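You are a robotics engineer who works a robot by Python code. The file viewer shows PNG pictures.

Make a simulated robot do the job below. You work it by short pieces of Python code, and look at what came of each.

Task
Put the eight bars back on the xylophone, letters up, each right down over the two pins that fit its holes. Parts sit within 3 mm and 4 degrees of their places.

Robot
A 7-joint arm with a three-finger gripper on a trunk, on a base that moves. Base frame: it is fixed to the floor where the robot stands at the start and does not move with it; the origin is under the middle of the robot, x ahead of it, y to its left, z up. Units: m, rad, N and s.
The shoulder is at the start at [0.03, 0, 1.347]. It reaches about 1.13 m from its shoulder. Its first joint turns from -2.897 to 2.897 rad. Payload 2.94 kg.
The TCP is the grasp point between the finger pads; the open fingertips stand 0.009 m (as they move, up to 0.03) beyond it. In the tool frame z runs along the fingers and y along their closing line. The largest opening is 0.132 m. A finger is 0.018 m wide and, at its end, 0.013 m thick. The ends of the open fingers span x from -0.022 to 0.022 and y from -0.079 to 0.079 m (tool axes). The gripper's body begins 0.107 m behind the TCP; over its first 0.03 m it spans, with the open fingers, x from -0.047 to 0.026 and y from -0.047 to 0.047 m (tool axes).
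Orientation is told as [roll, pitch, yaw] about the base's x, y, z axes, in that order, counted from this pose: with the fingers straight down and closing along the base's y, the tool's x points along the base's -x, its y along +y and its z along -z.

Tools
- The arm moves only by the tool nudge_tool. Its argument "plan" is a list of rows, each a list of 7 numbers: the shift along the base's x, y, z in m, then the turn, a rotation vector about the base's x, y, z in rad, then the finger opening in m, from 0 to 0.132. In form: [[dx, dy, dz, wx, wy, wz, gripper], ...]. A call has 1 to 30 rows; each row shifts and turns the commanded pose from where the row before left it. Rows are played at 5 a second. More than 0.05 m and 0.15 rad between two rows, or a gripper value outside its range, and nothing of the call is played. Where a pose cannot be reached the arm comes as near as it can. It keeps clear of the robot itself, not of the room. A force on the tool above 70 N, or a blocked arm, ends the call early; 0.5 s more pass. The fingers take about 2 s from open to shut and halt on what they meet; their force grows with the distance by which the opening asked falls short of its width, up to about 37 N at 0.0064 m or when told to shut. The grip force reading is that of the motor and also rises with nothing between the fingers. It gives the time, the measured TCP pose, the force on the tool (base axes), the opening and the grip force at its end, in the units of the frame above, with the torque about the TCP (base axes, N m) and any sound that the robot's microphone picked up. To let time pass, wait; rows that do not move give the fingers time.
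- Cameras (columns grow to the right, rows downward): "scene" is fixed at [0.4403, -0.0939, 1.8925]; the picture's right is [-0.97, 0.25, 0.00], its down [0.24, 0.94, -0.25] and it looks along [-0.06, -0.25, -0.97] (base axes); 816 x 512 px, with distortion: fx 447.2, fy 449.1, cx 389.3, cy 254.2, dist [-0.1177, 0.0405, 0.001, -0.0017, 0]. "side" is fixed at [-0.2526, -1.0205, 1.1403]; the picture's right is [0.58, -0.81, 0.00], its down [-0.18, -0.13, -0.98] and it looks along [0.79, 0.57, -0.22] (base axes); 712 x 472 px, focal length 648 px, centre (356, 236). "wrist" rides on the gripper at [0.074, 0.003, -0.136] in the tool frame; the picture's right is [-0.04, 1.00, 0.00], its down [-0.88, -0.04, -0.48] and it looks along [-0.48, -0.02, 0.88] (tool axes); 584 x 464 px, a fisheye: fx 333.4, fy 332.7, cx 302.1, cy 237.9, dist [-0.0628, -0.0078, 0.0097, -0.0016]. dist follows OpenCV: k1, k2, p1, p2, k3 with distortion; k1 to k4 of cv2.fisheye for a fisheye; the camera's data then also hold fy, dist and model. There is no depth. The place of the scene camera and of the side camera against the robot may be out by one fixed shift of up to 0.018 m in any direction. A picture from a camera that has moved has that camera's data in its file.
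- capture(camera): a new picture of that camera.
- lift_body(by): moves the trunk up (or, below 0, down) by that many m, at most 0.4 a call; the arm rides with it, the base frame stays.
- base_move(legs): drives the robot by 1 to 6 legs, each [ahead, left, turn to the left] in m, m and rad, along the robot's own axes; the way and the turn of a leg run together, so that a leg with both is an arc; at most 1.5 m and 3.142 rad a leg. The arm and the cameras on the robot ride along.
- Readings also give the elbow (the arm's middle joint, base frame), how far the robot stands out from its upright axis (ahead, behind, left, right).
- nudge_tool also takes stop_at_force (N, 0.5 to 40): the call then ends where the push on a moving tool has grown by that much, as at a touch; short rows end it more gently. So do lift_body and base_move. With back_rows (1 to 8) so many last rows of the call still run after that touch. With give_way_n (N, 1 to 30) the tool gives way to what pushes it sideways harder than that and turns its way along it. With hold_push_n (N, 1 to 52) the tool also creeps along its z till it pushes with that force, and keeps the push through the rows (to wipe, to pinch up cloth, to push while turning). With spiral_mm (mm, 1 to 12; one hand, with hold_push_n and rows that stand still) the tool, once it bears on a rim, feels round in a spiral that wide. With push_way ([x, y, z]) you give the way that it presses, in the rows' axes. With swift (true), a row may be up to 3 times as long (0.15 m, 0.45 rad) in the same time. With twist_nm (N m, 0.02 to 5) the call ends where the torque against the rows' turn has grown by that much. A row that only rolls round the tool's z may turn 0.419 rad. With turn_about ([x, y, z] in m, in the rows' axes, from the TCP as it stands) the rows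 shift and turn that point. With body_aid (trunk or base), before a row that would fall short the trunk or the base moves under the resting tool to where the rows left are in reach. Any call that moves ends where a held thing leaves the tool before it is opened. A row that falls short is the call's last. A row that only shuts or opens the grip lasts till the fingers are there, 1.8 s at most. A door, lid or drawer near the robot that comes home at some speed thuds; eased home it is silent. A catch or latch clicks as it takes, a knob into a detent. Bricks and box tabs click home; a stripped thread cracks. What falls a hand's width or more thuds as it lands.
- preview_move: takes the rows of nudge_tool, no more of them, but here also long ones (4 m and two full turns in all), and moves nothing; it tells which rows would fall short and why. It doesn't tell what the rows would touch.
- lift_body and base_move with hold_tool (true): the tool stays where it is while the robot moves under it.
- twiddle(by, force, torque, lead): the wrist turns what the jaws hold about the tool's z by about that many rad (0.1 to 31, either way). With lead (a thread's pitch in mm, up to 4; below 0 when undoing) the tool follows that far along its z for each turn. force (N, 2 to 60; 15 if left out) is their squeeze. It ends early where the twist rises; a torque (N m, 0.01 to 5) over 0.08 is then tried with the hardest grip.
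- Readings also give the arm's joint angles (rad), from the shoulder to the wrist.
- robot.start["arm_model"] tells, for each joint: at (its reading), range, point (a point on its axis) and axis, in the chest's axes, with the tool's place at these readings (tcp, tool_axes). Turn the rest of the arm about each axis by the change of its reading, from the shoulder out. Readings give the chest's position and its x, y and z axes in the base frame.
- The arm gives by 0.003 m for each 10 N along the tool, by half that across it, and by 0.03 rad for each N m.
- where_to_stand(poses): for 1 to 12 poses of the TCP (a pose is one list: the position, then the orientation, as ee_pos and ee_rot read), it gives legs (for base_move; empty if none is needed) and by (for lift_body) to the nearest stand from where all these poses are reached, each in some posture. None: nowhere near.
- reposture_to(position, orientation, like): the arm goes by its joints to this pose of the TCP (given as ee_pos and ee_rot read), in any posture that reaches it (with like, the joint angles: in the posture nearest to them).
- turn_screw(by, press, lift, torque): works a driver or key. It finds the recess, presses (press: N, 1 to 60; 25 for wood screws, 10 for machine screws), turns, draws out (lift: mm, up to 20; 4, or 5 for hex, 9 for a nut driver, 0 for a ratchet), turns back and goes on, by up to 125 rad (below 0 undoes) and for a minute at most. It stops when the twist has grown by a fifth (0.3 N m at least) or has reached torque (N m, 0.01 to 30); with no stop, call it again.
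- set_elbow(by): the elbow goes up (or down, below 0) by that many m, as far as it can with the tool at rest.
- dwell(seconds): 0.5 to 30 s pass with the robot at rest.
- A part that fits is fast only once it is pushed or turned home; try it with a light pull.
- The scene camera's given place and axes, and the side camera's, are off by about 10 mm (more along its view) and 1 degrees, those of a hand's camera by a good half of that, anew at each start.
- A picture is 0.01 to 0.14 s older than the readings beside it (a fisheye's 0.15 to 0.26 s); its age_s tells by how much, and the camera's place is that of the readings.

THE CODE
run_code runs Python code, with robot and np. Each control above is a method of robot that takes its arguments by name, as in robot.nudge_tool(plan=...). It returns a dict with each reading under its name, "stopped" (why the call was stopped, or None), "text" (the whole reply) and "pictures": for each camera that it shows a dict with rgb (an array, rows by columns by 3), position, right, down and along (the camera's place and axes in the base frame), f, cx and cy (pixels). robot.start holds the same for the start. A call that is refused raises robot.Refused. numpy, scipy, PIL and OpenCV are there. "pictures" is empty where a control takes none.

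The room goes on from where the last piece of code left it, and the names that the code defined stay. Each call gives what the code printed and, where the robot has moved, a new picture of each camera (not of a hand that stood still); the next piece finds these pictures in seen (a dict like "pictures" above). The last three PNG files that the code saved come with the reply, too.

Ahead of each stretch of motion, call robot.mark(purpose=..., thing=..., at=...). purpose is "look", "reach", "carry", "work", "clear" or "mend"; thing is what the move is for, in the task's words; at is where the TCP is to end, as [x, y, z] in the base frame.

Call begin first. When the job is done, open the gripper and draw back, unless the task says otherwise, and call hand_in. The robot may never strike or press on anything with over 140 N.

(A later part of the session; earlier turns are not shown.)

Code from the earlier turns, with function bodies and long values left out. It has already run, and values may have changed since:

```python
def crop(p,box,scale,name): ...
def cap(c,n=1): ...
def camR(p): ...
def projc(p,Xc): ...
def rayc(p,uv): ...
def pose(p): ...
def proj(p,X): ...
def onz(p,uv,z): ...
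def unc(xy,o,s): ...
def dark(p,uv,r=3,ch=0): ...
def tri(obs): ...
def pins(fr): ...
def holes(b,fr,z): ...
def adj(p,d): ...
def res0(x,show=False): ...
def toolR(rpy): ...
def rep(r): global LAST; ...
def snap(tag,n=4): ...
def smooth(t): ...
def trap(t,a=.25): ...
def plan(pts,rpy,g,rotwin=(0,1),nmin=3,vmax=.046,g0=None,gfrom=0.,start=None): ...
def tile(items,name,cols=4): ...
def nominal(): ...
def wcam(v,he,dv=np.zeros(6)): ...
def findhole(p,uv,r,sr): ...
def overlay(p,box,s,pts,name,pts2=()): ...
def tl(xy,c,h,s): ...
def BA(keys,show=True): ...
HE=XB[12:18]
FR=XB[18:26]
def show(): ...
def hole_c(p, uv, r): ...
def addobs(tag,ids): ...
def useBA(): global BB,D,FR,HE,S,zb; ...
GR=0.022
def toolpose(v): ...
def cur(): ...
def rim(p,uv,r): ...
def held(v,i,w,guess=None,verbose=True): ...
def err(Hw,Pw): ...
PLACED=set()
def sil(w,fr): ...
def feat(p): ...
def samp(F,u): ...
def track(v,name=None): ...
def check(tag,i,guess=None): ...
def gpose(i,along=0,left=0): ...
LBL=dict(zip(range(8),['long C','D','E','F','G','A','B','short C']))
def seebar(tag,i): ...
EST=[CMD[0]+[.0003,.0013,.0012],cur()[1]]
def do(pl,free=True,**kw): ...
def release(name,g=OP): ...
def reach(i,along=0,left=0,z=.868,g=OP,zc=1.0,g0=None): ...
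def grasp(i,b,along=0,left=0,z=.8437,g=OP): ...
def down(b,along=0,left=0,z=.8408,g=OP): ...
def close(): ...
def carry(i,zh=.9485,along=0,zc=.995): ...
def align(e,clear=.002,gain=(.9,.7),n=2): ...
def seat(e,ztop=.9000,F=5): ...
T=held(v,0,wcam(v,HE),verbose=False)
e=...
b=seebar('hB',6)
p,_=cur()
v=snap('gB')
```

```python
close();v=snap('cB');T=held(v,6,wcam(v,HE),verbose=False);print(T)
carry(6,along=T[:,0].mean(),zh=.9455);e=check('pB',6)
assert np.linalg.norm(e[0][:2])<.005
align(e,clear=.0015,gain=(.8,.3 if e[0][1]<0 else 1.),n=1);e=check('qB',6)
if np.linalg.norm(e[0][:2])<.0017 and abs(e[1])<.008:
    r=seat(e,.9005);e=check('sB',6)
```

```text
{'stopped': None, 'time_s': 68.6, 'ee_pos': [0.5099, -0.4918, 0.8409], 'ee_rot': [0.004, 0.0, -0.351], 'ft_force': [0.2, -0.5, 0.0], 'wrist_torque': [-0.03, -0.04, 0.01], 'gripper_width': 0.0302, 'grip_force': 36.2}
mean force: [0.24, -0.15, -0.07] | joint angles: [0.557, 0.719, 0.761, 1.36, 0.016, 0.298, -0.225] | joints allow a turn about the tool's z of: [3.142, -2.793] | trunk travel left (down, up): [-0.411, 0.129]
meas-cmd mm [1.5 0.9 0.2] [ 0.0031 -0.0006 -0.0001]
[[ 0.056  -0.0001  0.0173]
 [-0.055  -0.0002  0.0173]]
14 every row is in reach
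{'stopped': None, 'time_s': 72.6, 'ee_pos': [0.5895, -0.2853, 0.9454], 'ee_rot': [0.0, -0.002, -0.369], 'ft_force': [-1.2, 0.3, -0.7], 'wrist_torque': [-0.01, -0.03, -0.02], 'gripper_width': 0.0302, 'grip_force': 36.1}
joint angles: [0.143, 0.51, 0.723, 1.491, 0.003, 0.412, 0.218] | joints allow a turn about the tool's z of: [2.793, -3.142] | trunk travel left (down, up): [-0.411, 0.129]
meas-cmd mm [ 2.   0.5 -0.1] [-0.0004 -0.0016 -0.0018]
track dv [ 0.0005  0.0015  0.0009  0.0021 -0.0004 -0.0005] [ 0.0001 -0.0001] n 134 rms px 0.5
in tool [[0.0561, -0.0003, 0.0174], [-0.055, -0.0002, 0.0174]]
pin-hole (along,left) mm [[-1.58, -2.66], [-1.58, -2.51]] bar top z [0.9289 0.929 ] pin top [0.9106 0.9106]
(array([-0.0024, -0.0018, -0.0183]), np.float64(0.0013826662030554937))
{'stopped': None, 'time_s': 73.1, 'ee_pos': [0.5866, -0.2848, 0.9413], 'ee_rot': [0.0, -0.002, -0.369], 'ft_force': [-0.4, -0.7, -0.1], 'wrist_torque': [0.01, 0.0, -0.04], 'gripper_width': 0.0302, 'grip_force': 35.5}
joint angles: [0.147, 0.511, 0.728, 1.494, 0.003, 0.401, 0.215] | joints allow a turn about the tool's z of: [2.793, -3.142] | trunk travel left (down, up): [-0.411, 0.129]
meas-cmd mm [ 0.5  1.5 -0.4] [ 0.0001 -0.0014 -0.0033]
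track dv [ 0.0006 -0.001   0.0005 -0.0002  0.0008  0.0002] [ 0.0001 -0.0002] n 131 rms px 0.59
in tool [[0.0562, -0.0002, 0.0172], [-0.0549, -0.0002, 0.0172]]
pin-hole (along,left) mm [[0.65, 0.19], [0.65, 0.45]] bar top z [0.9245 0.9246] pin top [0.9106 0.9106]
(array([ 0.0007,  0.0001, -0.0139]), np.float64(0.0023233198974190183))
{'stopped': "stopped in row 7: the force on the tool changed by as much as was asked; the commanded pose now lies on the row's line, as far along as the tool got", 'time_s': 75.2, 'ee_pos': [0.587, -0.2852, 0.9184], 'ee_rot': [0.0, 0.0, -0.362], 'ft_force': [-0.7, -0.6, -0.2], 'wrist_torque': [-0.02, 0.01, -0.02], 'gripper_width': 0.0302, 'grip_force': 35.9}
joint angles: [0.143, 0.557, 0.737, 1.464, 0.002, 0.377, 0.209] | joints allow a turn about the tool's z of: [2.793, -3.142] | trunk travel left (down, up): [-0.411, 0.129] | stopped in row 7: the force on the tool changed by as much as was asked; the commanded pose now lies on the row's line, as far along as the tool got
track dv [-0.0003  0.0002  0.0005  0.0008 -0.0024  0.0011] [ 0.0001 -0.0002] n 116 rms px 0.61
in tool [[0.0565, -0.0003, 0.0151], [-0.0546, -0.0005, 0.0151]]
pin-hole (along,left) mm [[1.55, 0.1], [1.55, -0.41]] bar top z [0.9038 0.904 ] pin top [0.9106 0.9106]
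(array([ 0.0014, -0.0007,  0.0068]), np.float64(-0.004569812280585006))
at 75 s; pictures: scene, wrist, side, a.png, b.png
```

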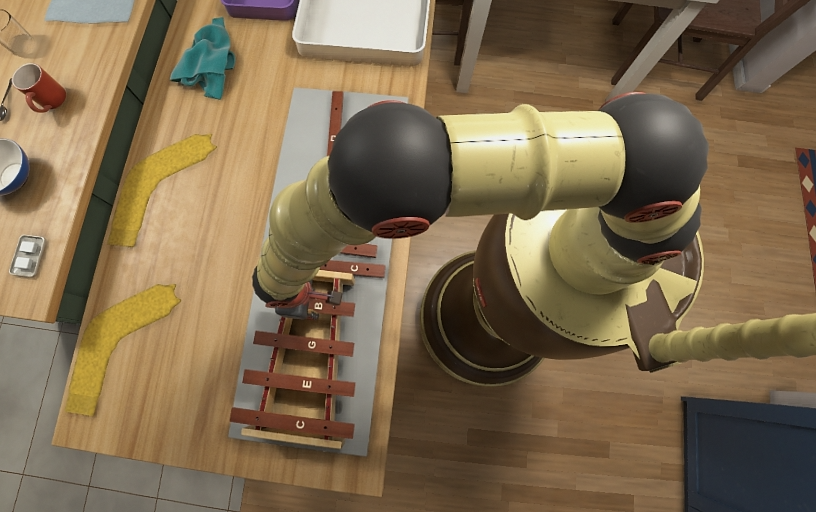

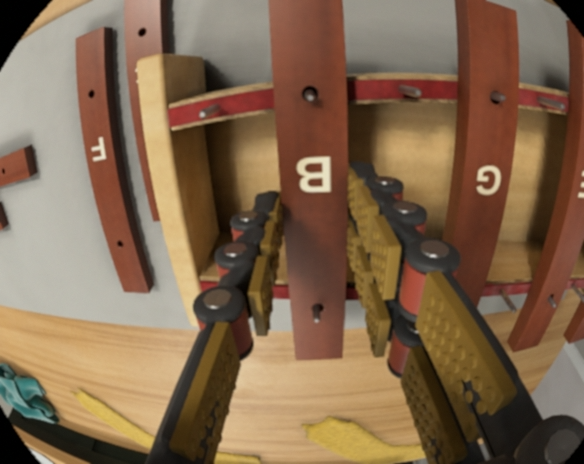

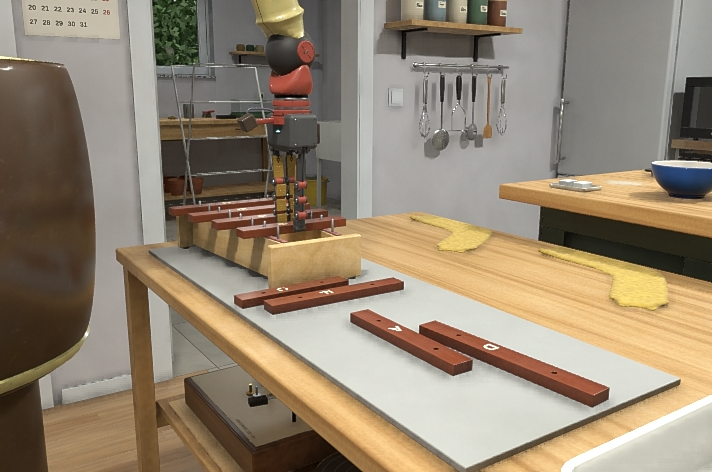

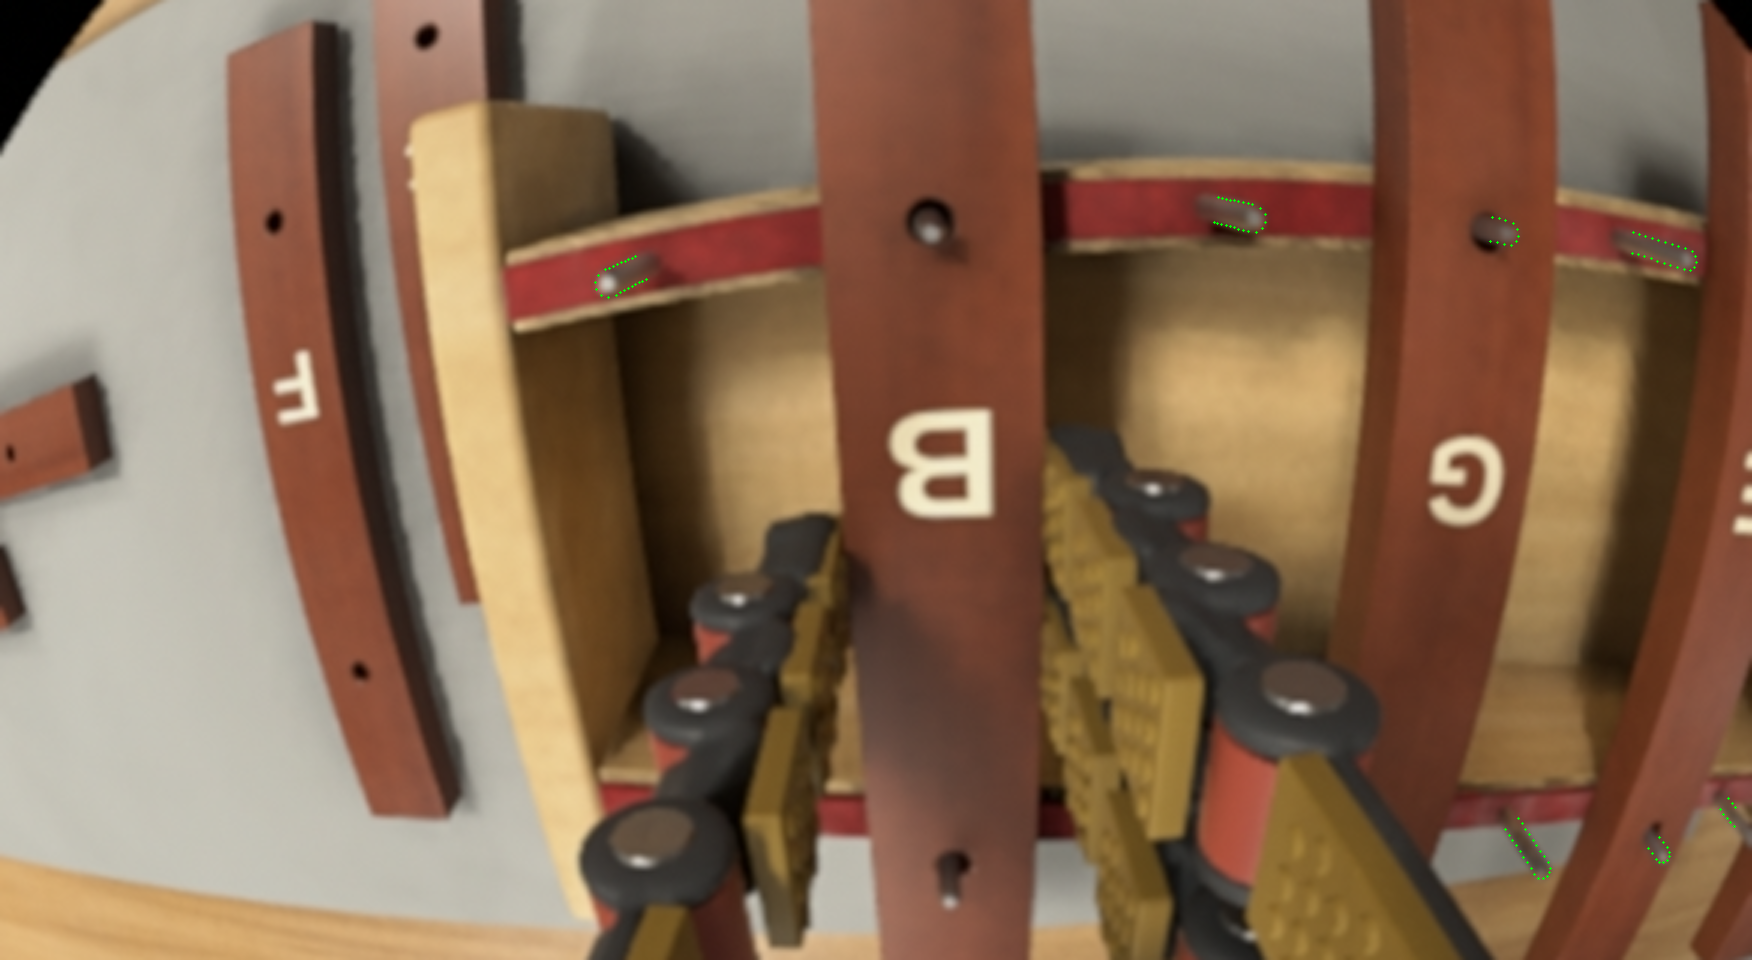

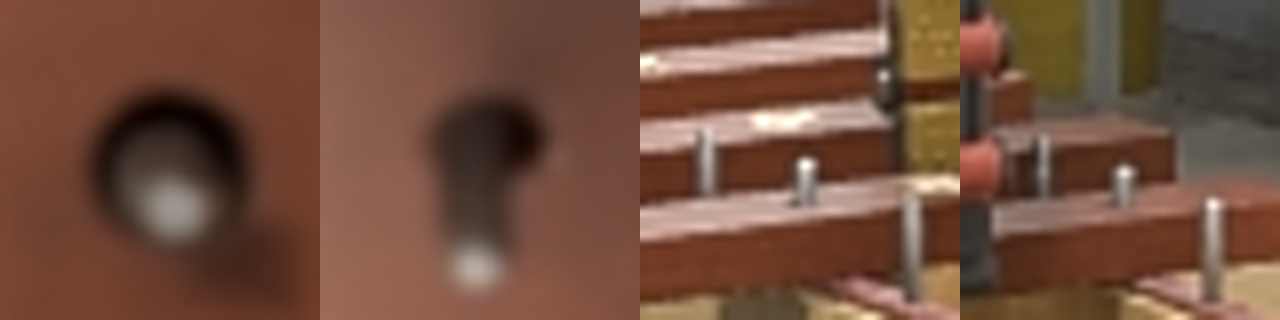

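```python
release('B');PLACED.add(6);snap('oB')
reach(1,z=.866,zc=.98);b=seebar('hD',1)
p,_=cur();assert np.linalg.norm(p[:2]-b[:2])<.006
r=down(b);v=snap('gD');print(held(v,1,wcam(v,HE),verbose=False))
crop(v['side'],(160,170,380,290),6,'a.png')
```

```text
{'stopped': None, 'time_s': 76.2, 'ee_pos': [0.5885, -0.2845, 0.9188], 'ee_rot': [-0.001, 0.0, -0.36], 'ft_force': [0.0, -0.4, -0.2], 'wrist_torque': [0.0, 0.0, -0.02], 'gripper_width': 0.0421, 'grip_force': 0.0}
mean force: [-0.04, 0.0, -0.2] | joint angles: [0.145, 0.559, 0.737, 1.463, 0.0, 0.379, 0.209] | joints allow a turn about the tool's z of: [2.793, -3.142] | trunk travel left (down, up): [-0.411, 0.129]
meas-cmd mm [1.2 0.3 0.4] [-0.0002  0.0001  0.001 ]
18 every row is in reach
{'stopped': None, 'time_s': 80.9, 'ee_pos': [0.4373, -0.7423, 0.8687], 'ee_rot': [-0.004, -0.004, -1.858], 'ft_force': [-0.3, 0.9, -0.8], 'wrist_torque': [0.03, 0.0, -0.02], 'gripper_width': 0.0421, 'grip_force': 0.1}
joint angles: [0.939, 0.89, 0.581, 1.105, -0.009, 0.56, 0.922] | joints allow a turn about the tool's z of: [2.094, -3.84] | trunk travel left (down, up): [-0.411, 0.129]
meas-cmd mm [-0.9 -1.4  2.9] [-0.0016  0.0055  0.0004]
bar seen [ 0.4381 -0.7399  0.8232] -1.8591602940108916 model [ 0.4383 -0.7407 -1.8583] spacing 0.14267879933360297 0.142744235053865
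in tool [[0.0738, 0.0003, 0.0455], [-0.0689, 0.0002, 0.0459]]
{'stopped': None, 'time_s': 81.8, 'ee_pos': [0.4388, -0.7395, 0.8398], 'ee_rot': [-0.006, -0.002, -1.857], 'ft_force': [0.9, -0.4, 0.2], 'wrist_torque': [0.03, -0.01, 0.0], 'gripper_width': 0.0421, 'grip_force': 0.1}
joint angles: [0.935, 0.949, 0.581, 1.068, -0.009, 0.539, 0.925] | joints allow a turn about the tool's z of: [2.094, -3.84] | trunk travel left (down, up): [-0.411, 0.129]
meas-cmd mm [ 0.1 -0.2  0.4] [-0.0001  0.0068  0.002 ]
[[ 0.0699  0.0007  0.0182]
 [-0.0729  0.0005  0.0182]]
at 82 s; pictures: scene, wrist, side, a.png
```

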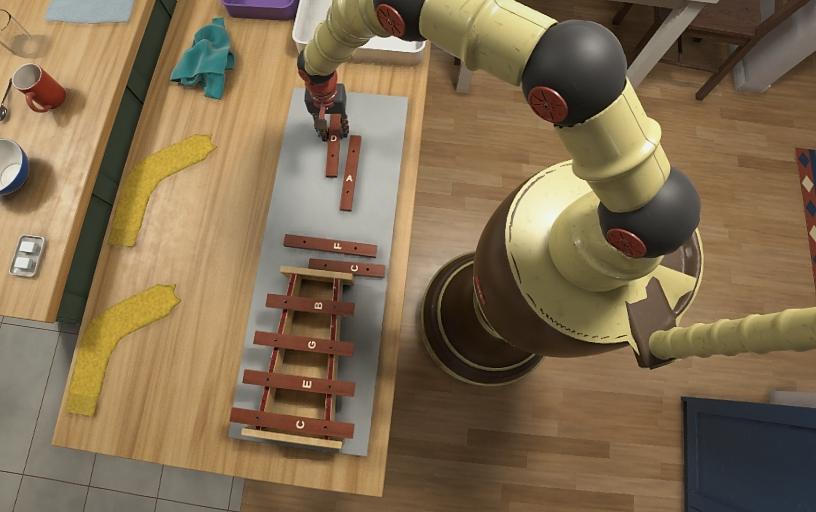

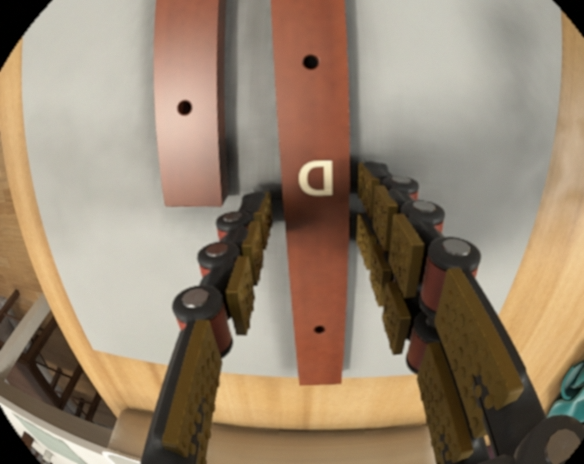

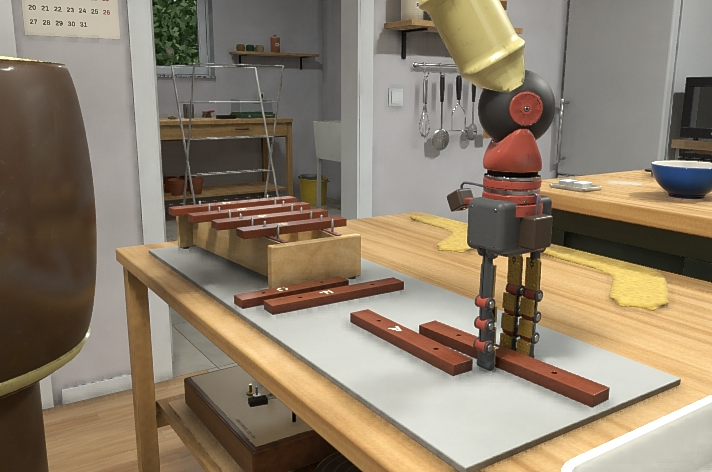

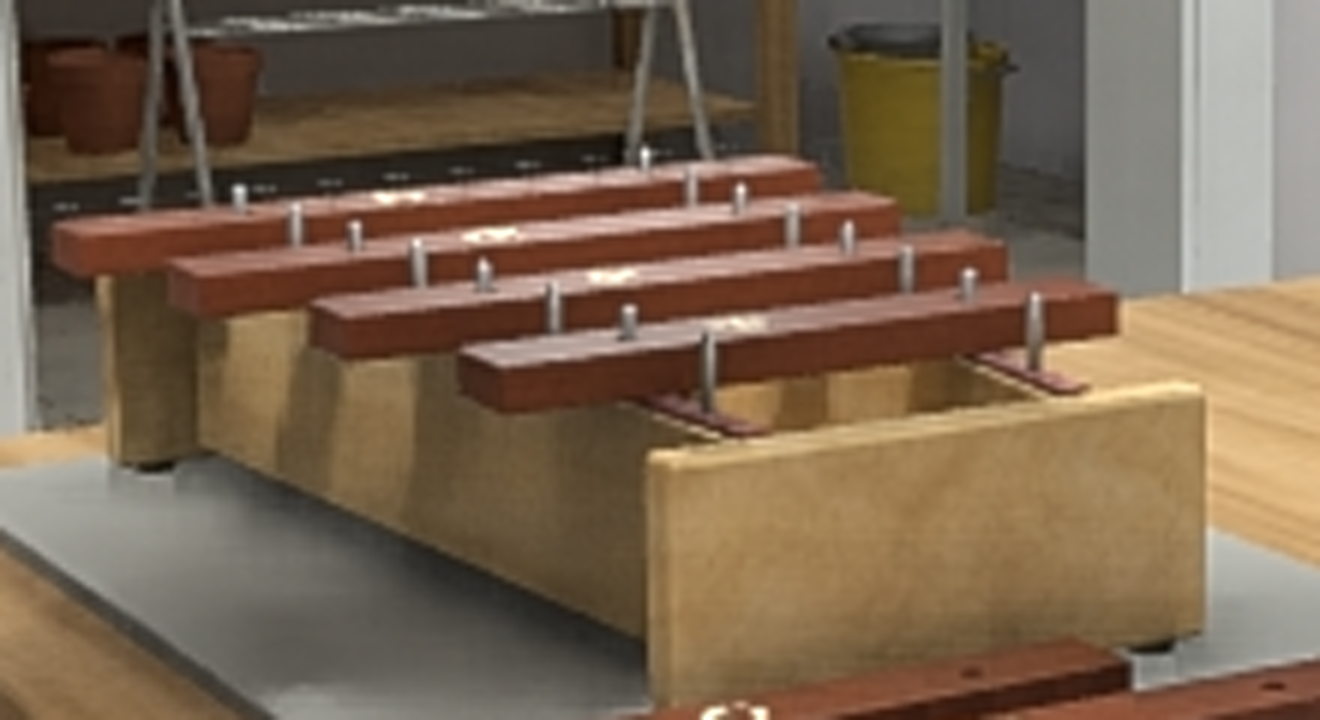

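```python
close();v=snap('cD');T=held(v,1,wcam(v,HE),verbose=False);print(T)
carry(1,along=T[:,0].mean(),zh=.946);e=check('pD',1)
assert np.linalg.norm(e[0][:2])<.005
align(e,clear=.0015,gain=(.8,.3 if e[0][1]<0 else 1.),n=1);e=check('qD',1)
if np.linalg.norm(e[0][:2])<.0017 and abs(e[1])<.008:
    r=seat(e,.9315-T[0,2]);e=check('sD',1)
```

```text
{'stopped': None, 'time_s': 83.4, 'ee_pos': [0.4395, -0.7409, 0.8394], 'ee_rot': [0.0, -0.001, -1.859], 'ft_force': [0.5, 0.2, 0.6], 'wrist_torque': [0.3, -0.06, 0.07], 'gripper_width': 0.0302, 'grip_force': 36.0}
mean force: [0.18, 0.17, -0.11] | joint angles: [0.937, 0.948, 0.583, 1.07, 0.0, 0.534, 0.916] | joints allow a turn about the tool's z of: [2.094, -3.84] | trunk travel left (down, up): [-0.411, 0.129]
meas-cmd mm [ 0.9 -1.5 -0.2] [-0.0006 -0.0018  0.0007]
[[ 0.0701  0.0001  0.0167]
 [-0.0727 -0.0002  0.0167]]
28 every row is in reach
{'stopped': None, 'time_s': 90.3, 'ee_pos': [0.662, -0.0845, 0.9466], 'ee_rot': [0.002, 0.0, -0.371], 'ft_force': [0.8, 0.5, -0.1], 'wrist_torque': [-0.01, 0.02, 0.01], 'gripper_width': 0.0302, 'grip_force': 35.8}
joint angles: [-0.197, 0.654, 0.63, 1.3, 0.005, 0.552, 0.557] | joints allow a turn about the tool's z of: [2.443, -3.491] | trunk travel left (down, up): [-0.411, 0.129]
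meas-cmd mm [-1.4 -0.3  0.8] [ 0.0022 -0.0008 -0.0037]
track dv [-0.0002  0.0001 -0.0009  0.0005  0.0002  0.0004] [-0.0002 -0.0006] n 152 rms px 0.58
in tool [[0.07, -0.0002, 0.0168], [-0.0728, -0.0003, 0.0168]]
pin-hole (along,left) mm [[1.33, 0.75], [1.33, 1.28]] bar top z [0.9291 0.929 ] pin top [0.9106 0.9106]
(array([ 0.0016,  0.0005, -0.0184]), np.float64(0.003738232390627816))
{'stopped': None, 'time_s': 91.0, 'ee_pos': [0.6629, -0.0836, 0.9425], 'ee_rot': [0.002, 0.0, -0.371], 'ft_force': [0.3, -0.2, -1.1], 'wrist_torque': [-0.01, -0.03, -0.03], 'gripper_width': 0.0302, 'grip_force': 35.5}
joint angles: [-0.197, 0.665, 0.628, 1.292, 0.005, 0.55, 0.559] | joints allow a turn about the tool's z of: [2.443, -3.491] | trunk travel left (down, up): [-0.411, 0.129]
meas-cmd mm [-1.3  0.   0.3] [ 0.0014 -0.0003 -0.0056]
track dv [ 0.0005 -0.0003 -0.0007 -0.0009 -0.0003  0.0007] [-0.0003 -0.0007] n 139 rms px 0.6
in tool [[0.07, -0.0003, 0.0168], [-0.0727, -0.0003, 0.0168]]
pin-hole (along,left) mm [[-0.29, -0.24], [-0.29, 0.21]] bar top z [0.925  0.9251] pin top [0.9106 0.9106]
(array([-0.0003,  0.0001, -0.0144]), np.float64(0.0031607903343601196))
{'stopped': None, 'time_s': 92.2, 'ee_pos': [0.664, -0.0841, 0.933], 'ee_rot': [-0.001, 0.003, -0.36], 'ft_force': [0.3, 0.7, -1.1], 'wrist_torque': [-0.04, 0.0, 0.03], 'gripper_width': 0.0302, 'grip_force': 35.3}
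joint angles: [-0.197, 0.686, 0.632, 1.279, 0.003, 0.539, 0.55] | joints allow a turn about the tool's z of: [2.443, -3.491] | trunk travel left (down, up): [-0.411, 0.129]
meas-cmd mm [-0.1 -0.5  1.1] [0.0002 0.0023 0.0039]
track dv [-0.0004 -0.0003 -0.0019  0.0027 -0.001  -0.0008] [-0.0003 -0.0007] n 143 rms px 0.59
in tool [[0.0701, -0.0, 0.0167], [-0.0727, -0.0003, 0.0167]]
pin-hole (along,left) mm [[-0.24, 0.65], [-0.24, 0.03]] bar top z [0.9147 0.9144] pin top [0.9106 0.9106]
(array([-0.0001,  0.0004, -0.0039]), np.float64(-0.004338742884827662))
at 92 s; pictures: scene, wrist, side, a.png, b.png
```

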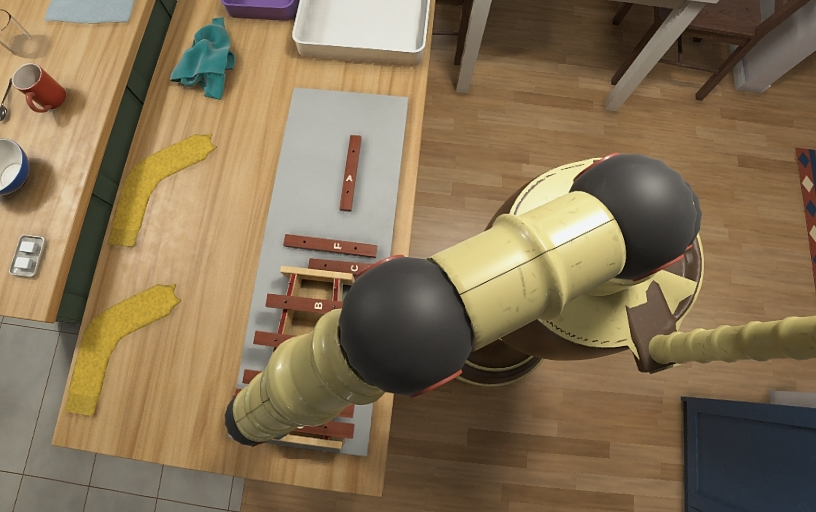

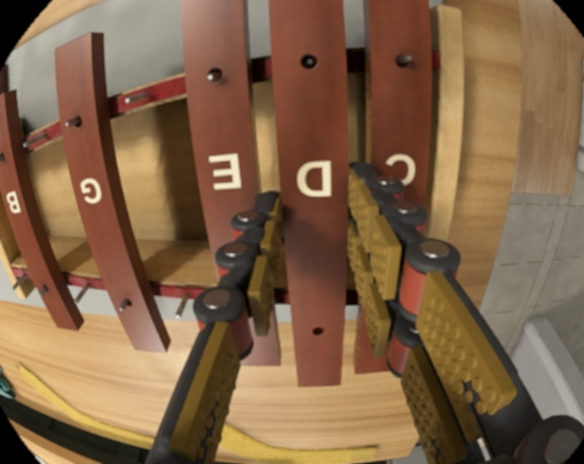

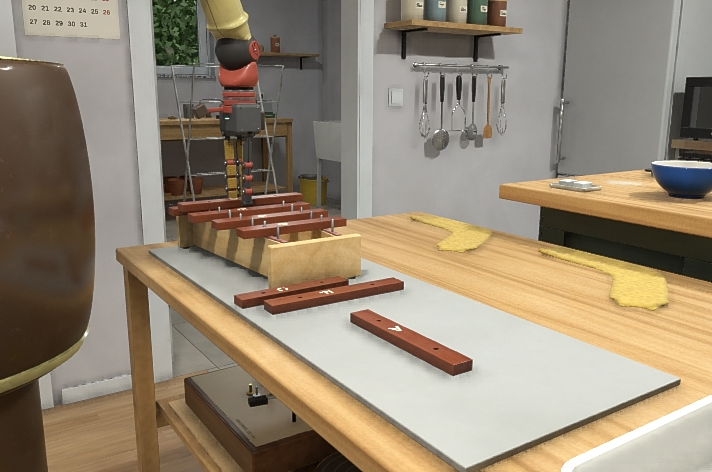

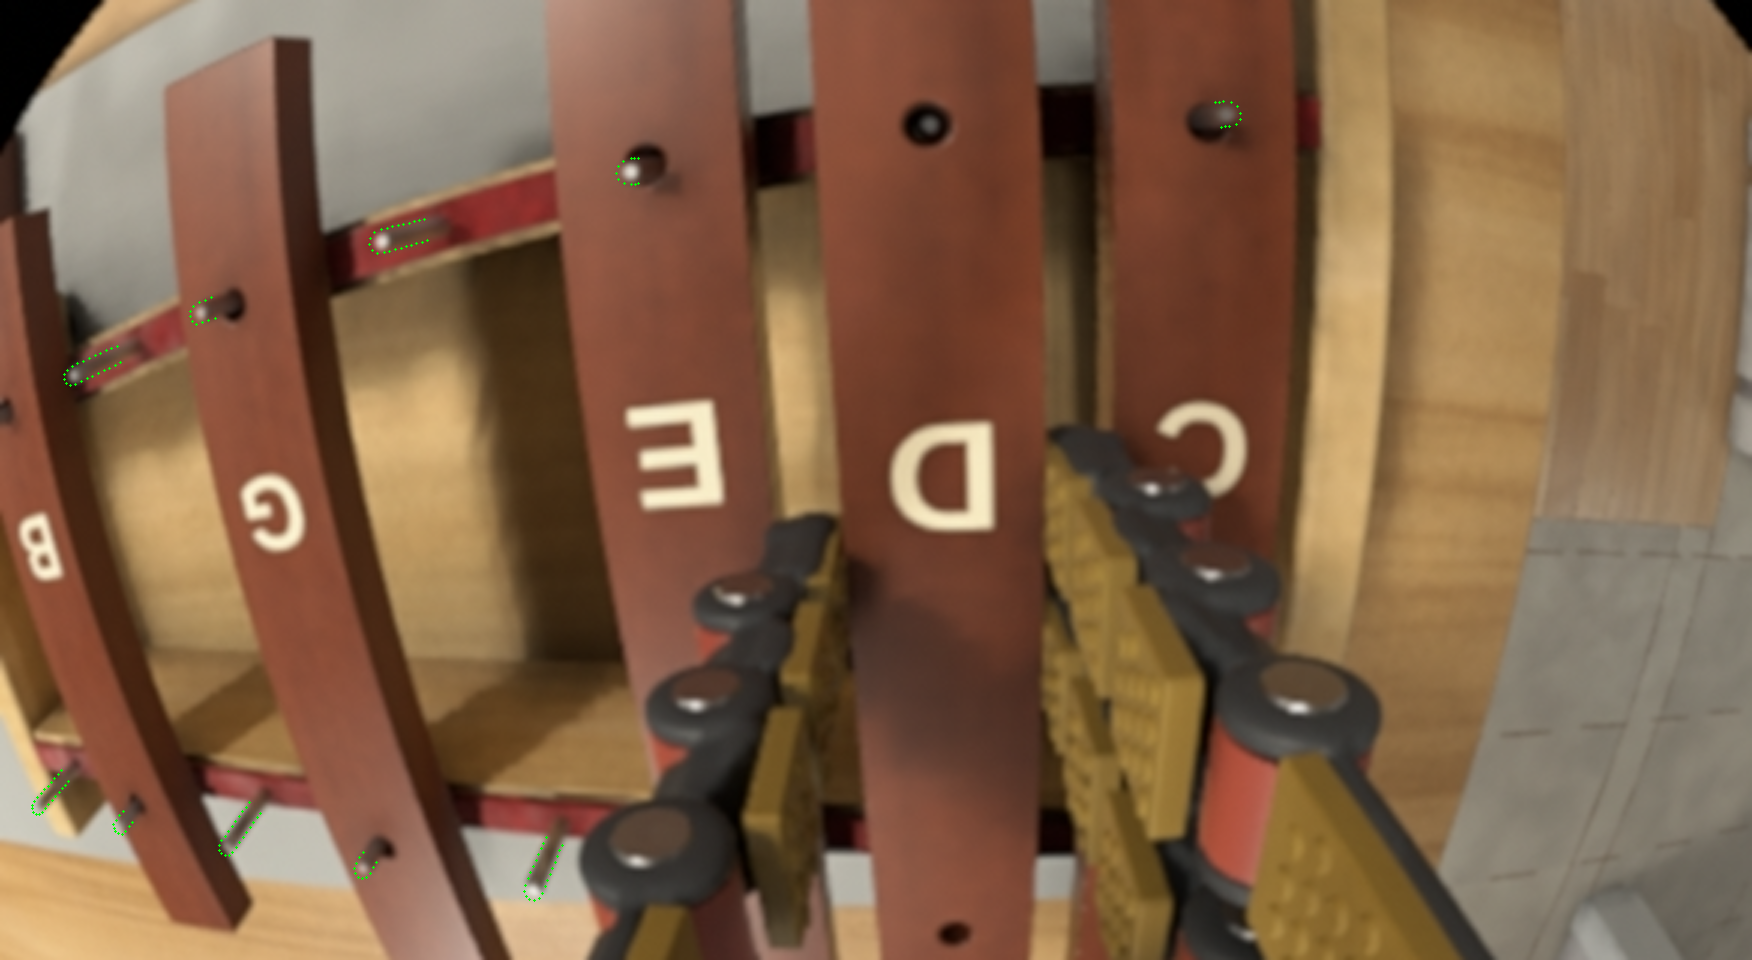

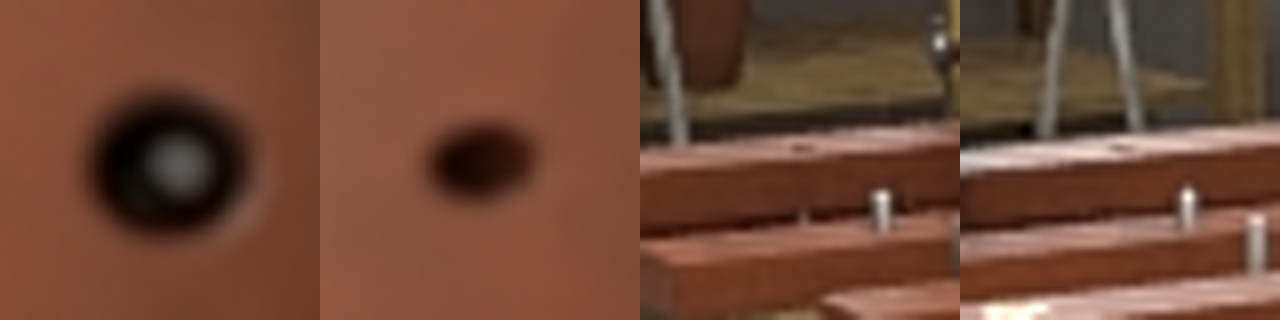

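```python
def release2(name,dz=0.,g=.038):
    p,_=cur();robot.mark(purpose='clear',thing='bar '+name,at=[float(p[0]),float(p[1]),float(p[2]+dz)])
    return do(([[0,0,dz,0,0,0,GR]] if dz else [])+[[0,0,0,0,0,0,g]])
release2('D',-.0015);v=snap('oD')
crop(v['side'],(160,170,380,290),6,'a.png');crop(v['wrist'],(0,0,584,400),2.5,'b.png')
```

```text
{'stopped': None, 'time_s': 93.0, 'ee_pos': [0.6651, -0.0855, 0.9308], 'ee_rot': [-0.001, 0.003, -0.36], 'ft_force': [-0.1, -0.4, 0.0], 'wrist_torque': [0.0, 0.0, -0.04], 'gripper_width': 0.0379, 'grip_force': 0.0}
joint angles: [-0.195, 0.688, 0.63, 1.276, 0.002, 0.543, 0.55] | joints allow a turn about the tool's z of: [2.443, -3.491] | trunk travel left (down, up): [-0.411, 0.129]
meas-cmd mm [ 0.9 -1.8  0.3] [-0.0004  0.0027  0.0039]
at 93 s; pictures: scene, wrist, side, a.png, b.png
```

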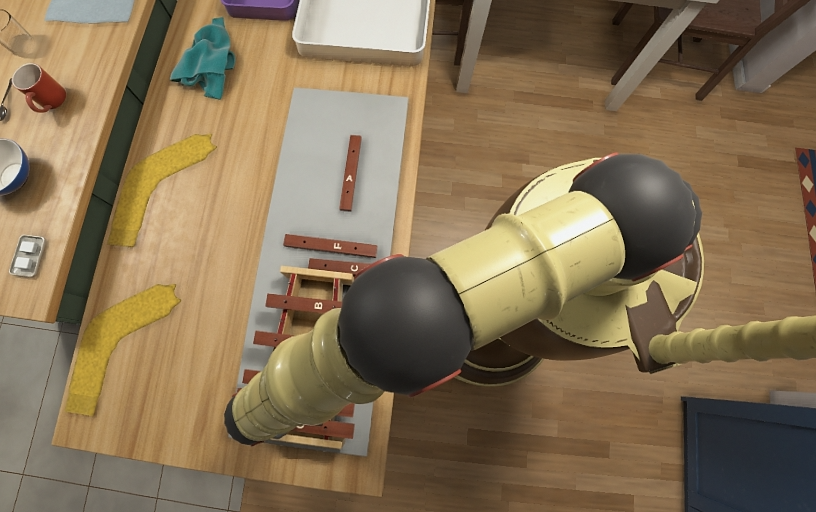

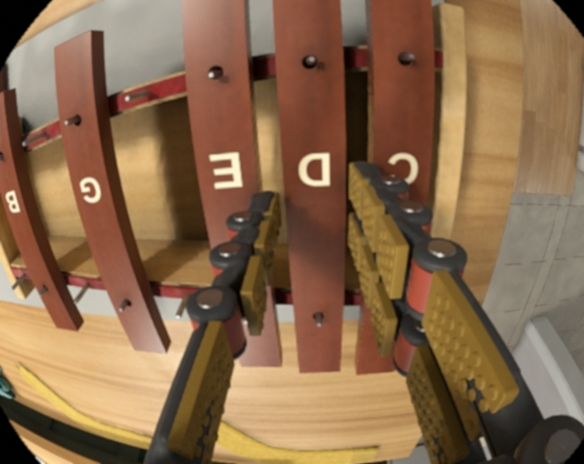

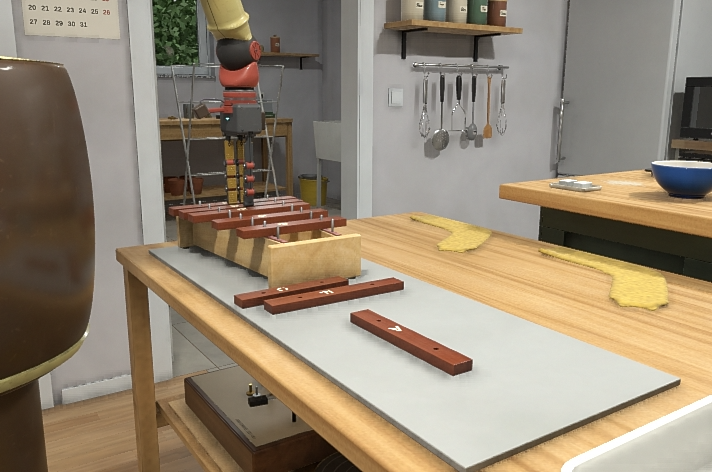

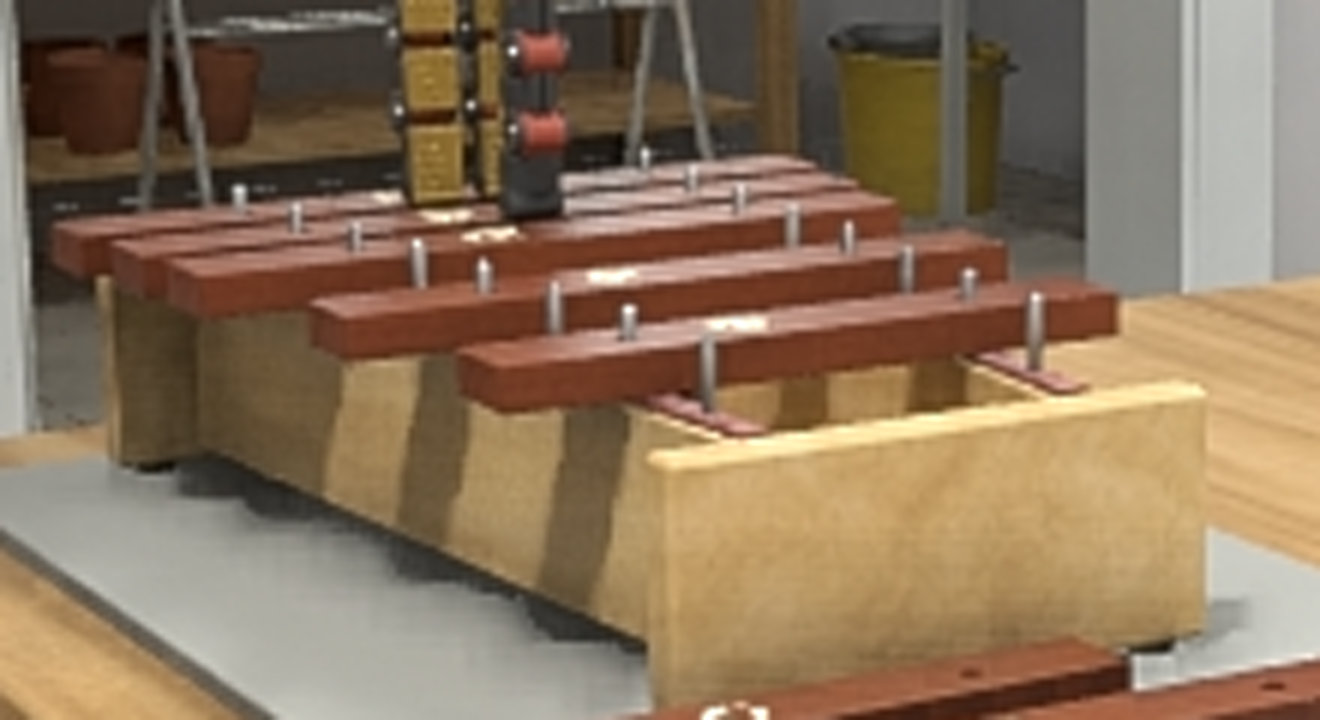

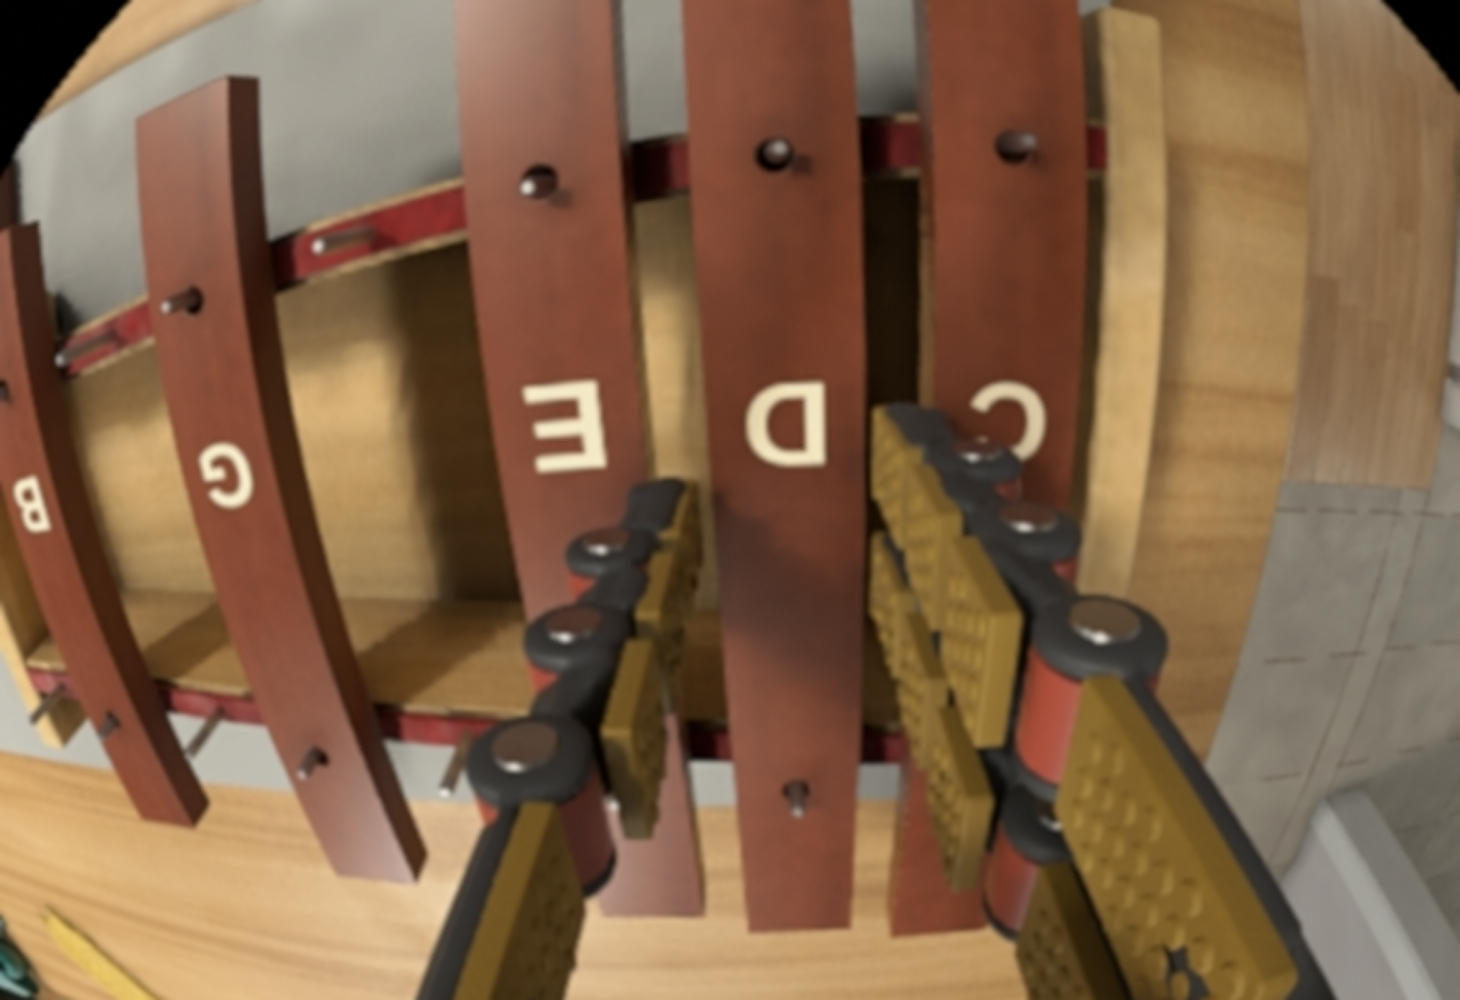

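```python
PLACED.add(1)
reach(3,z=.866,zc=1.0,left=-.001);b=seebar('hF',3)
p,_=cur();assert np.linalg.norm(p[:2]-b[:2])<.006
r=down(b,left=-.0008);v=snap('gF');print(held(v,3,wcam(v,HE),verbose=False))
```

```text
15 every row is in reach
{'stopped': None, 'time_s': 97.2, 'ee_pos': [0.5182, -0.4341, 0.8665], 'ee_rot': [0.003, -0.001, -0.387], 'ft_force': [-1.1, -0.2, 0.8], 'wrist_torque': [0.03, -0.01, 0.0], 'gripper_width': 0.0423, 'grip_force': 0.2}
joint angles: [0.452, 0.627, 0.791, 1.436, 0.009, 0.283, -0.079] | joints allow a turn about the tool's z of: [2.967, -2.793] | trunk travel left (down, up): [-0.411, 0.129]
meas-cmd mm [ 0.5 -0.   0.6] [ 0.002  -0.002  -0.0019]
bar seen [ 0.5186 -0.4321  0.8232] -0.3849759310342217 model [ 0.5178 -0.4333 -0.3855] spacing 0.1305727225207311 0.1300766696662311
in tool [[0.0656, 0.002, 0.0434], [-0.065, 0.0024, 0.0435]]
{'stopped': None, 'time_s': 98.2, 'ee_pos': [0.5199, -0.433, 0.8411], 'ee_rot': [0.003, 0.0, -0.387], 'ft_force': [0.1, -0.2, 0.1], 'wrist_torque': [0.0, 0.01, 0.0], 'gripper_width': 0.0423, 'grip_force': 0.2}
joint angles: [0.452, 0.681, 0.798, 1.4, 0.01, 0.26, -0.079] | joints allow a turn about the tool's z of: [2.967, -2.967] | trunk travel left (down, up): [-0.411, 0.129]
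meas-cmd mm [ 1.4 -0.6  0.6] [ 0.0021 -0.0018 -0.0018]
[[ 0.0654 -0.0004  0.0188]
 [-0.0647 -0.0001  0.0188]]
at 98 s; pictures: scene, wrist, side
```

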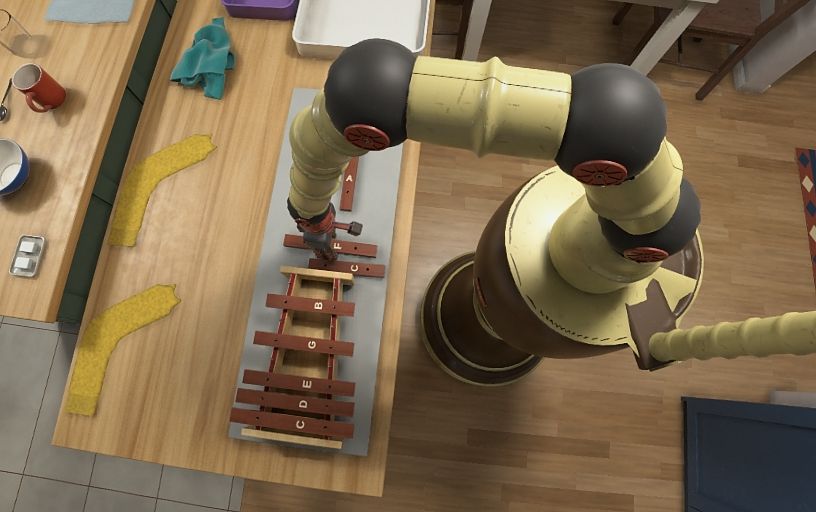

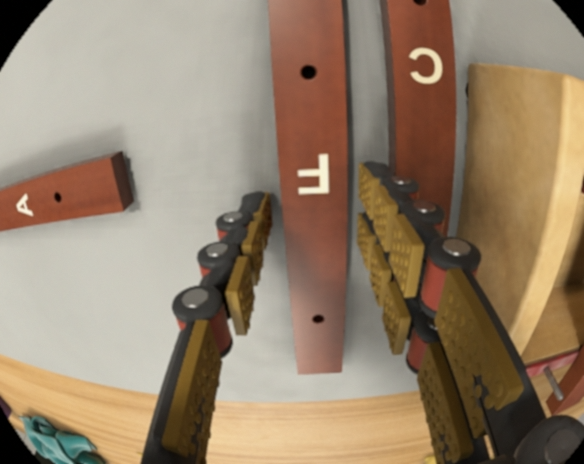

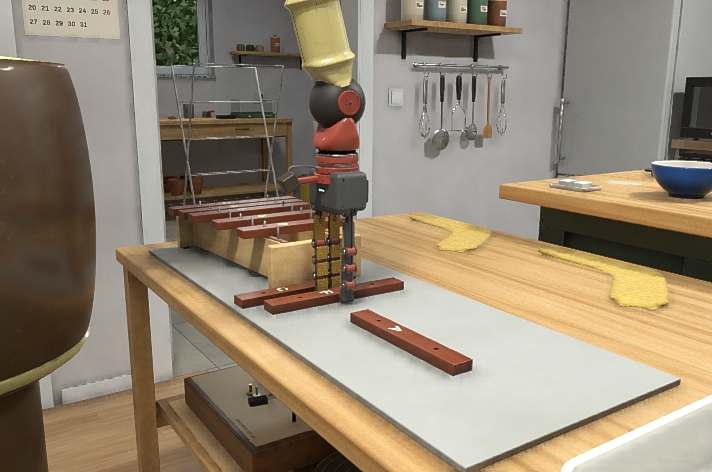

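```python
def carryplan(i,zh,along,zc,up=.02):
    p=EST[0];c=pins(FR)[i,:,1].mean(0);c[:2]+=along*np.array([np.cos(FR[2]),np.sin(FR[2])])
    pre=[[0,0,.002,0,0,0,GR],[0,0,.003,0,0,0,GR]];p=p+[0,0,.005]
    return pre+plan([[p[0],p[1],p[2]+up],[p[0],p[1],zc],[c[0],c[1],1.005],[c[0],c[1],zh]],[0,0,FR[2]],GR,rotwin=(.17,.92),nmin=10,start=(p,EST[1]),vmax=.042),c
def carry(i,zh=.946,along=0,zc=.995,up=.02):
    pl,c=carryplan(i,zh,along,zc,up)
    t=robot.preview_move(plan=pl)['text'];print(len(pl),t);assert t.startswith('every')
    robot.mark(purpose='carry',thing='bar '+LBL[i],at=[float(c[0]),float(c[1]),0.931]);r=do(pl);assert not r['stopped'];return r
pl,c=carryplan(3,.946,0,.995,.09);Q=np.cumsum(np.array(pl)[:,:3],0);lat=np.hypot(Q[:,0],Q[:,1]);zz=Q[:,2]+EST[0][2];print(np.c_[lat,zz].T)
assert np.interp(.03,lat,zz)>.95
close();v=snap('cF');T=held(v,3,wcam(v,HE),verbose=False);print(T)
carry(3,along=T[:,0].mean(),zh=.9465,up=.09);e=check('pF',3)
assert np.linalg.norm(e[0][:2])<.005
align(e,clear=.0015,gain=(.8,.3 if e[0][1]<0 else 1.),n=1);e=check('qF',3)
if np.linalg.norm(e[0][:2])<.0017 and abs(e[1])<.008:
    r=seat(e,.9305-T[0,2]);e=check('sF',3)
```

```text
[[0.     0.     0.     0.     0.     0.     0.0008 0.0345 0.0736 0.1132 0.1528 0.1926 0.232  0.2667 0.2861 0.2912 0.2915]
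 [0.8426 0.8456 0.8509 0.8668 0.8933 0.93   0.9696 0.9884 0.995  0.9985 1.0002 0.9998 0.9953 0.9838 0.9662 0.9513 0.946 ]]
{'stopped': None, 'time_s': 99.8, 'ee_pos': [0.5196, -0.4331, 0.8411], 'ee_rot': [0.004, 0.001, -0.387], 'ft_force': [0.3, -0.8, -0.9], 'wrist_torque': [-0.01, -0.04, 0.0], 'gripper_width': 0.0298, 'grip_force': 36.0}
mean force: [0.16, -0.18, -0.05] | joint angles: [0.452, 0.681, 0.796, 1.398, 0.014, 0.262, -0.084] | joints allow a turn about the tool's z of: [2.967, -2.967] | trunk travel left (down, up): [-0.411, 0.129]
meas-cmd mm [ 0.9 -0.6  0.5] [ 0.003  -0.0006 -0.0014]
[[ 0.0645 -0.0002  0.0176]
 [-0.0655 -0.0001  0.0176]]
17 every row is in reach
{'stopped': None, 'time_s': 104.3, 'ee_pos': [0.6323, -0.1627, 0.9476], 'ee_rot': [0.0, 0.0, -0.37], 'ft_force': [-0.5, -0.9, -1.1], 'wrist_torque': [0.02, -0.01, 0.01], 'gripper_width': 0.0298, 'grip_force': 36.3}
joint angles: [-0.073, 0.576, 0.682, 1.395, 0.005, 0.483, 0.435] | joints allow a turn about the tool's z of: [2.443, -3.316] | trunk travel left (down, up): [-0.411, 0.129]
meas-cmd mm [-0.8  1.8  0.8] [ 0.0006  0.0003 -0.0031]
track dv [ 0.0012  0.0014 -0.0011  0.0009 -0.0005 -0.    ] [-0.0002 -0.0005] n 143 rms px 0.57
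in tool [[0.0647, -0.0004, 0.0175], [-0.0654, -0.0002, 0.0175]]
pin-hole (along,left) mm [[0.93, -2.96], [0.93, -2.83]] bar top z [0.9287 0.9286] pin top [0.9106 0.9106]
(array([-0.0002, -0.003 , -0.018 ]), np.float64(0.0009763187530115736))
{'stopped': None, 'time_s': 104.8, 'ee_pos': [0.633, -0.1661, 0.9419], 'ee_rot': [0.0, 0.0, -0.37], 'ft_force': [-0.4, -0.1, 0.3], 'wrist_torque': [-0.01, 0.0, 0.0], 'gripper_width': 0.0298, 'grip_force': 36.4}
joint angles: [-0.07, 0.585, 0.684, 1.391, 0.005, 0.476, 0.431] | joints allow a turn about the tool's z of: [2.443, -3.316] | trunk travel left (down, up): [-0.411, 0.129]
meas-cmd mm [-0.  -0.4 -1.1] [ 0.0009 -0.0001 -0.0029]
track dv [-0.0003  0.001   0.0001  0.0024  0.0009  0.0001] [-0.0003 -0.0005] n 143 rms px 0.59
in tool [[0.0645, -0.0004, 0.0177], [-0.0656, -0.0002, 0.0177]]
pin-hole (along,left) mm [[0.58, 0.38], [0.58, 0.55]] bar top z [0.9245 0.9243] pin top [0.9106 0.9106]
(array([ 0.0007,  0.0002, -0.0138]), np.float64(0.0012728904464744395))
{'stopped': None, 'time_s': 106.2, 'ee_pos': [0.6334, -0.167, 0.9311], 'ee_rot': [0.0, 0.003, -0.361], 'ft_force': [0.5, 0.0, -0.1], 'wrist_torque': [0.04, 0.02, -0.01], 'gripper_width': 0.0298, 'grip_force': 35.9}
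joint angles: [-0.07, 0.606, 0.688, 1.377, 0.003, 0.466, 0.424] | joints allow a turn about the tool's z of: [2.443, -3.316] | trunk travel left (down, up): [-0.411, 0.129]
meas-cmd mm [-0.  -1.4 -0.2] [0.0006 0.0018 0.0055]
track dv [-0.0002  0.0012  0.     -0.0007  0.0002 -0.0008] [-0.0003 -0.0005] n 152 rms px 0.59
in tool [[0.0646, -0.0001, 0.0176], [-0.0655, -0.0002, 0.0176]]
pin-hole (along,left) mm [[-0.15, 1.14], [-0.15, 0.55]] bar top z [0.9138 0.9135] pin top [0.9106 0.9106]
(array([ 0.0002,  0.0008, -0.003 ]), np.float64(-0.004520678031188441))
at 106 s; pictures: scene, wrist, side, a.png, b.png
```

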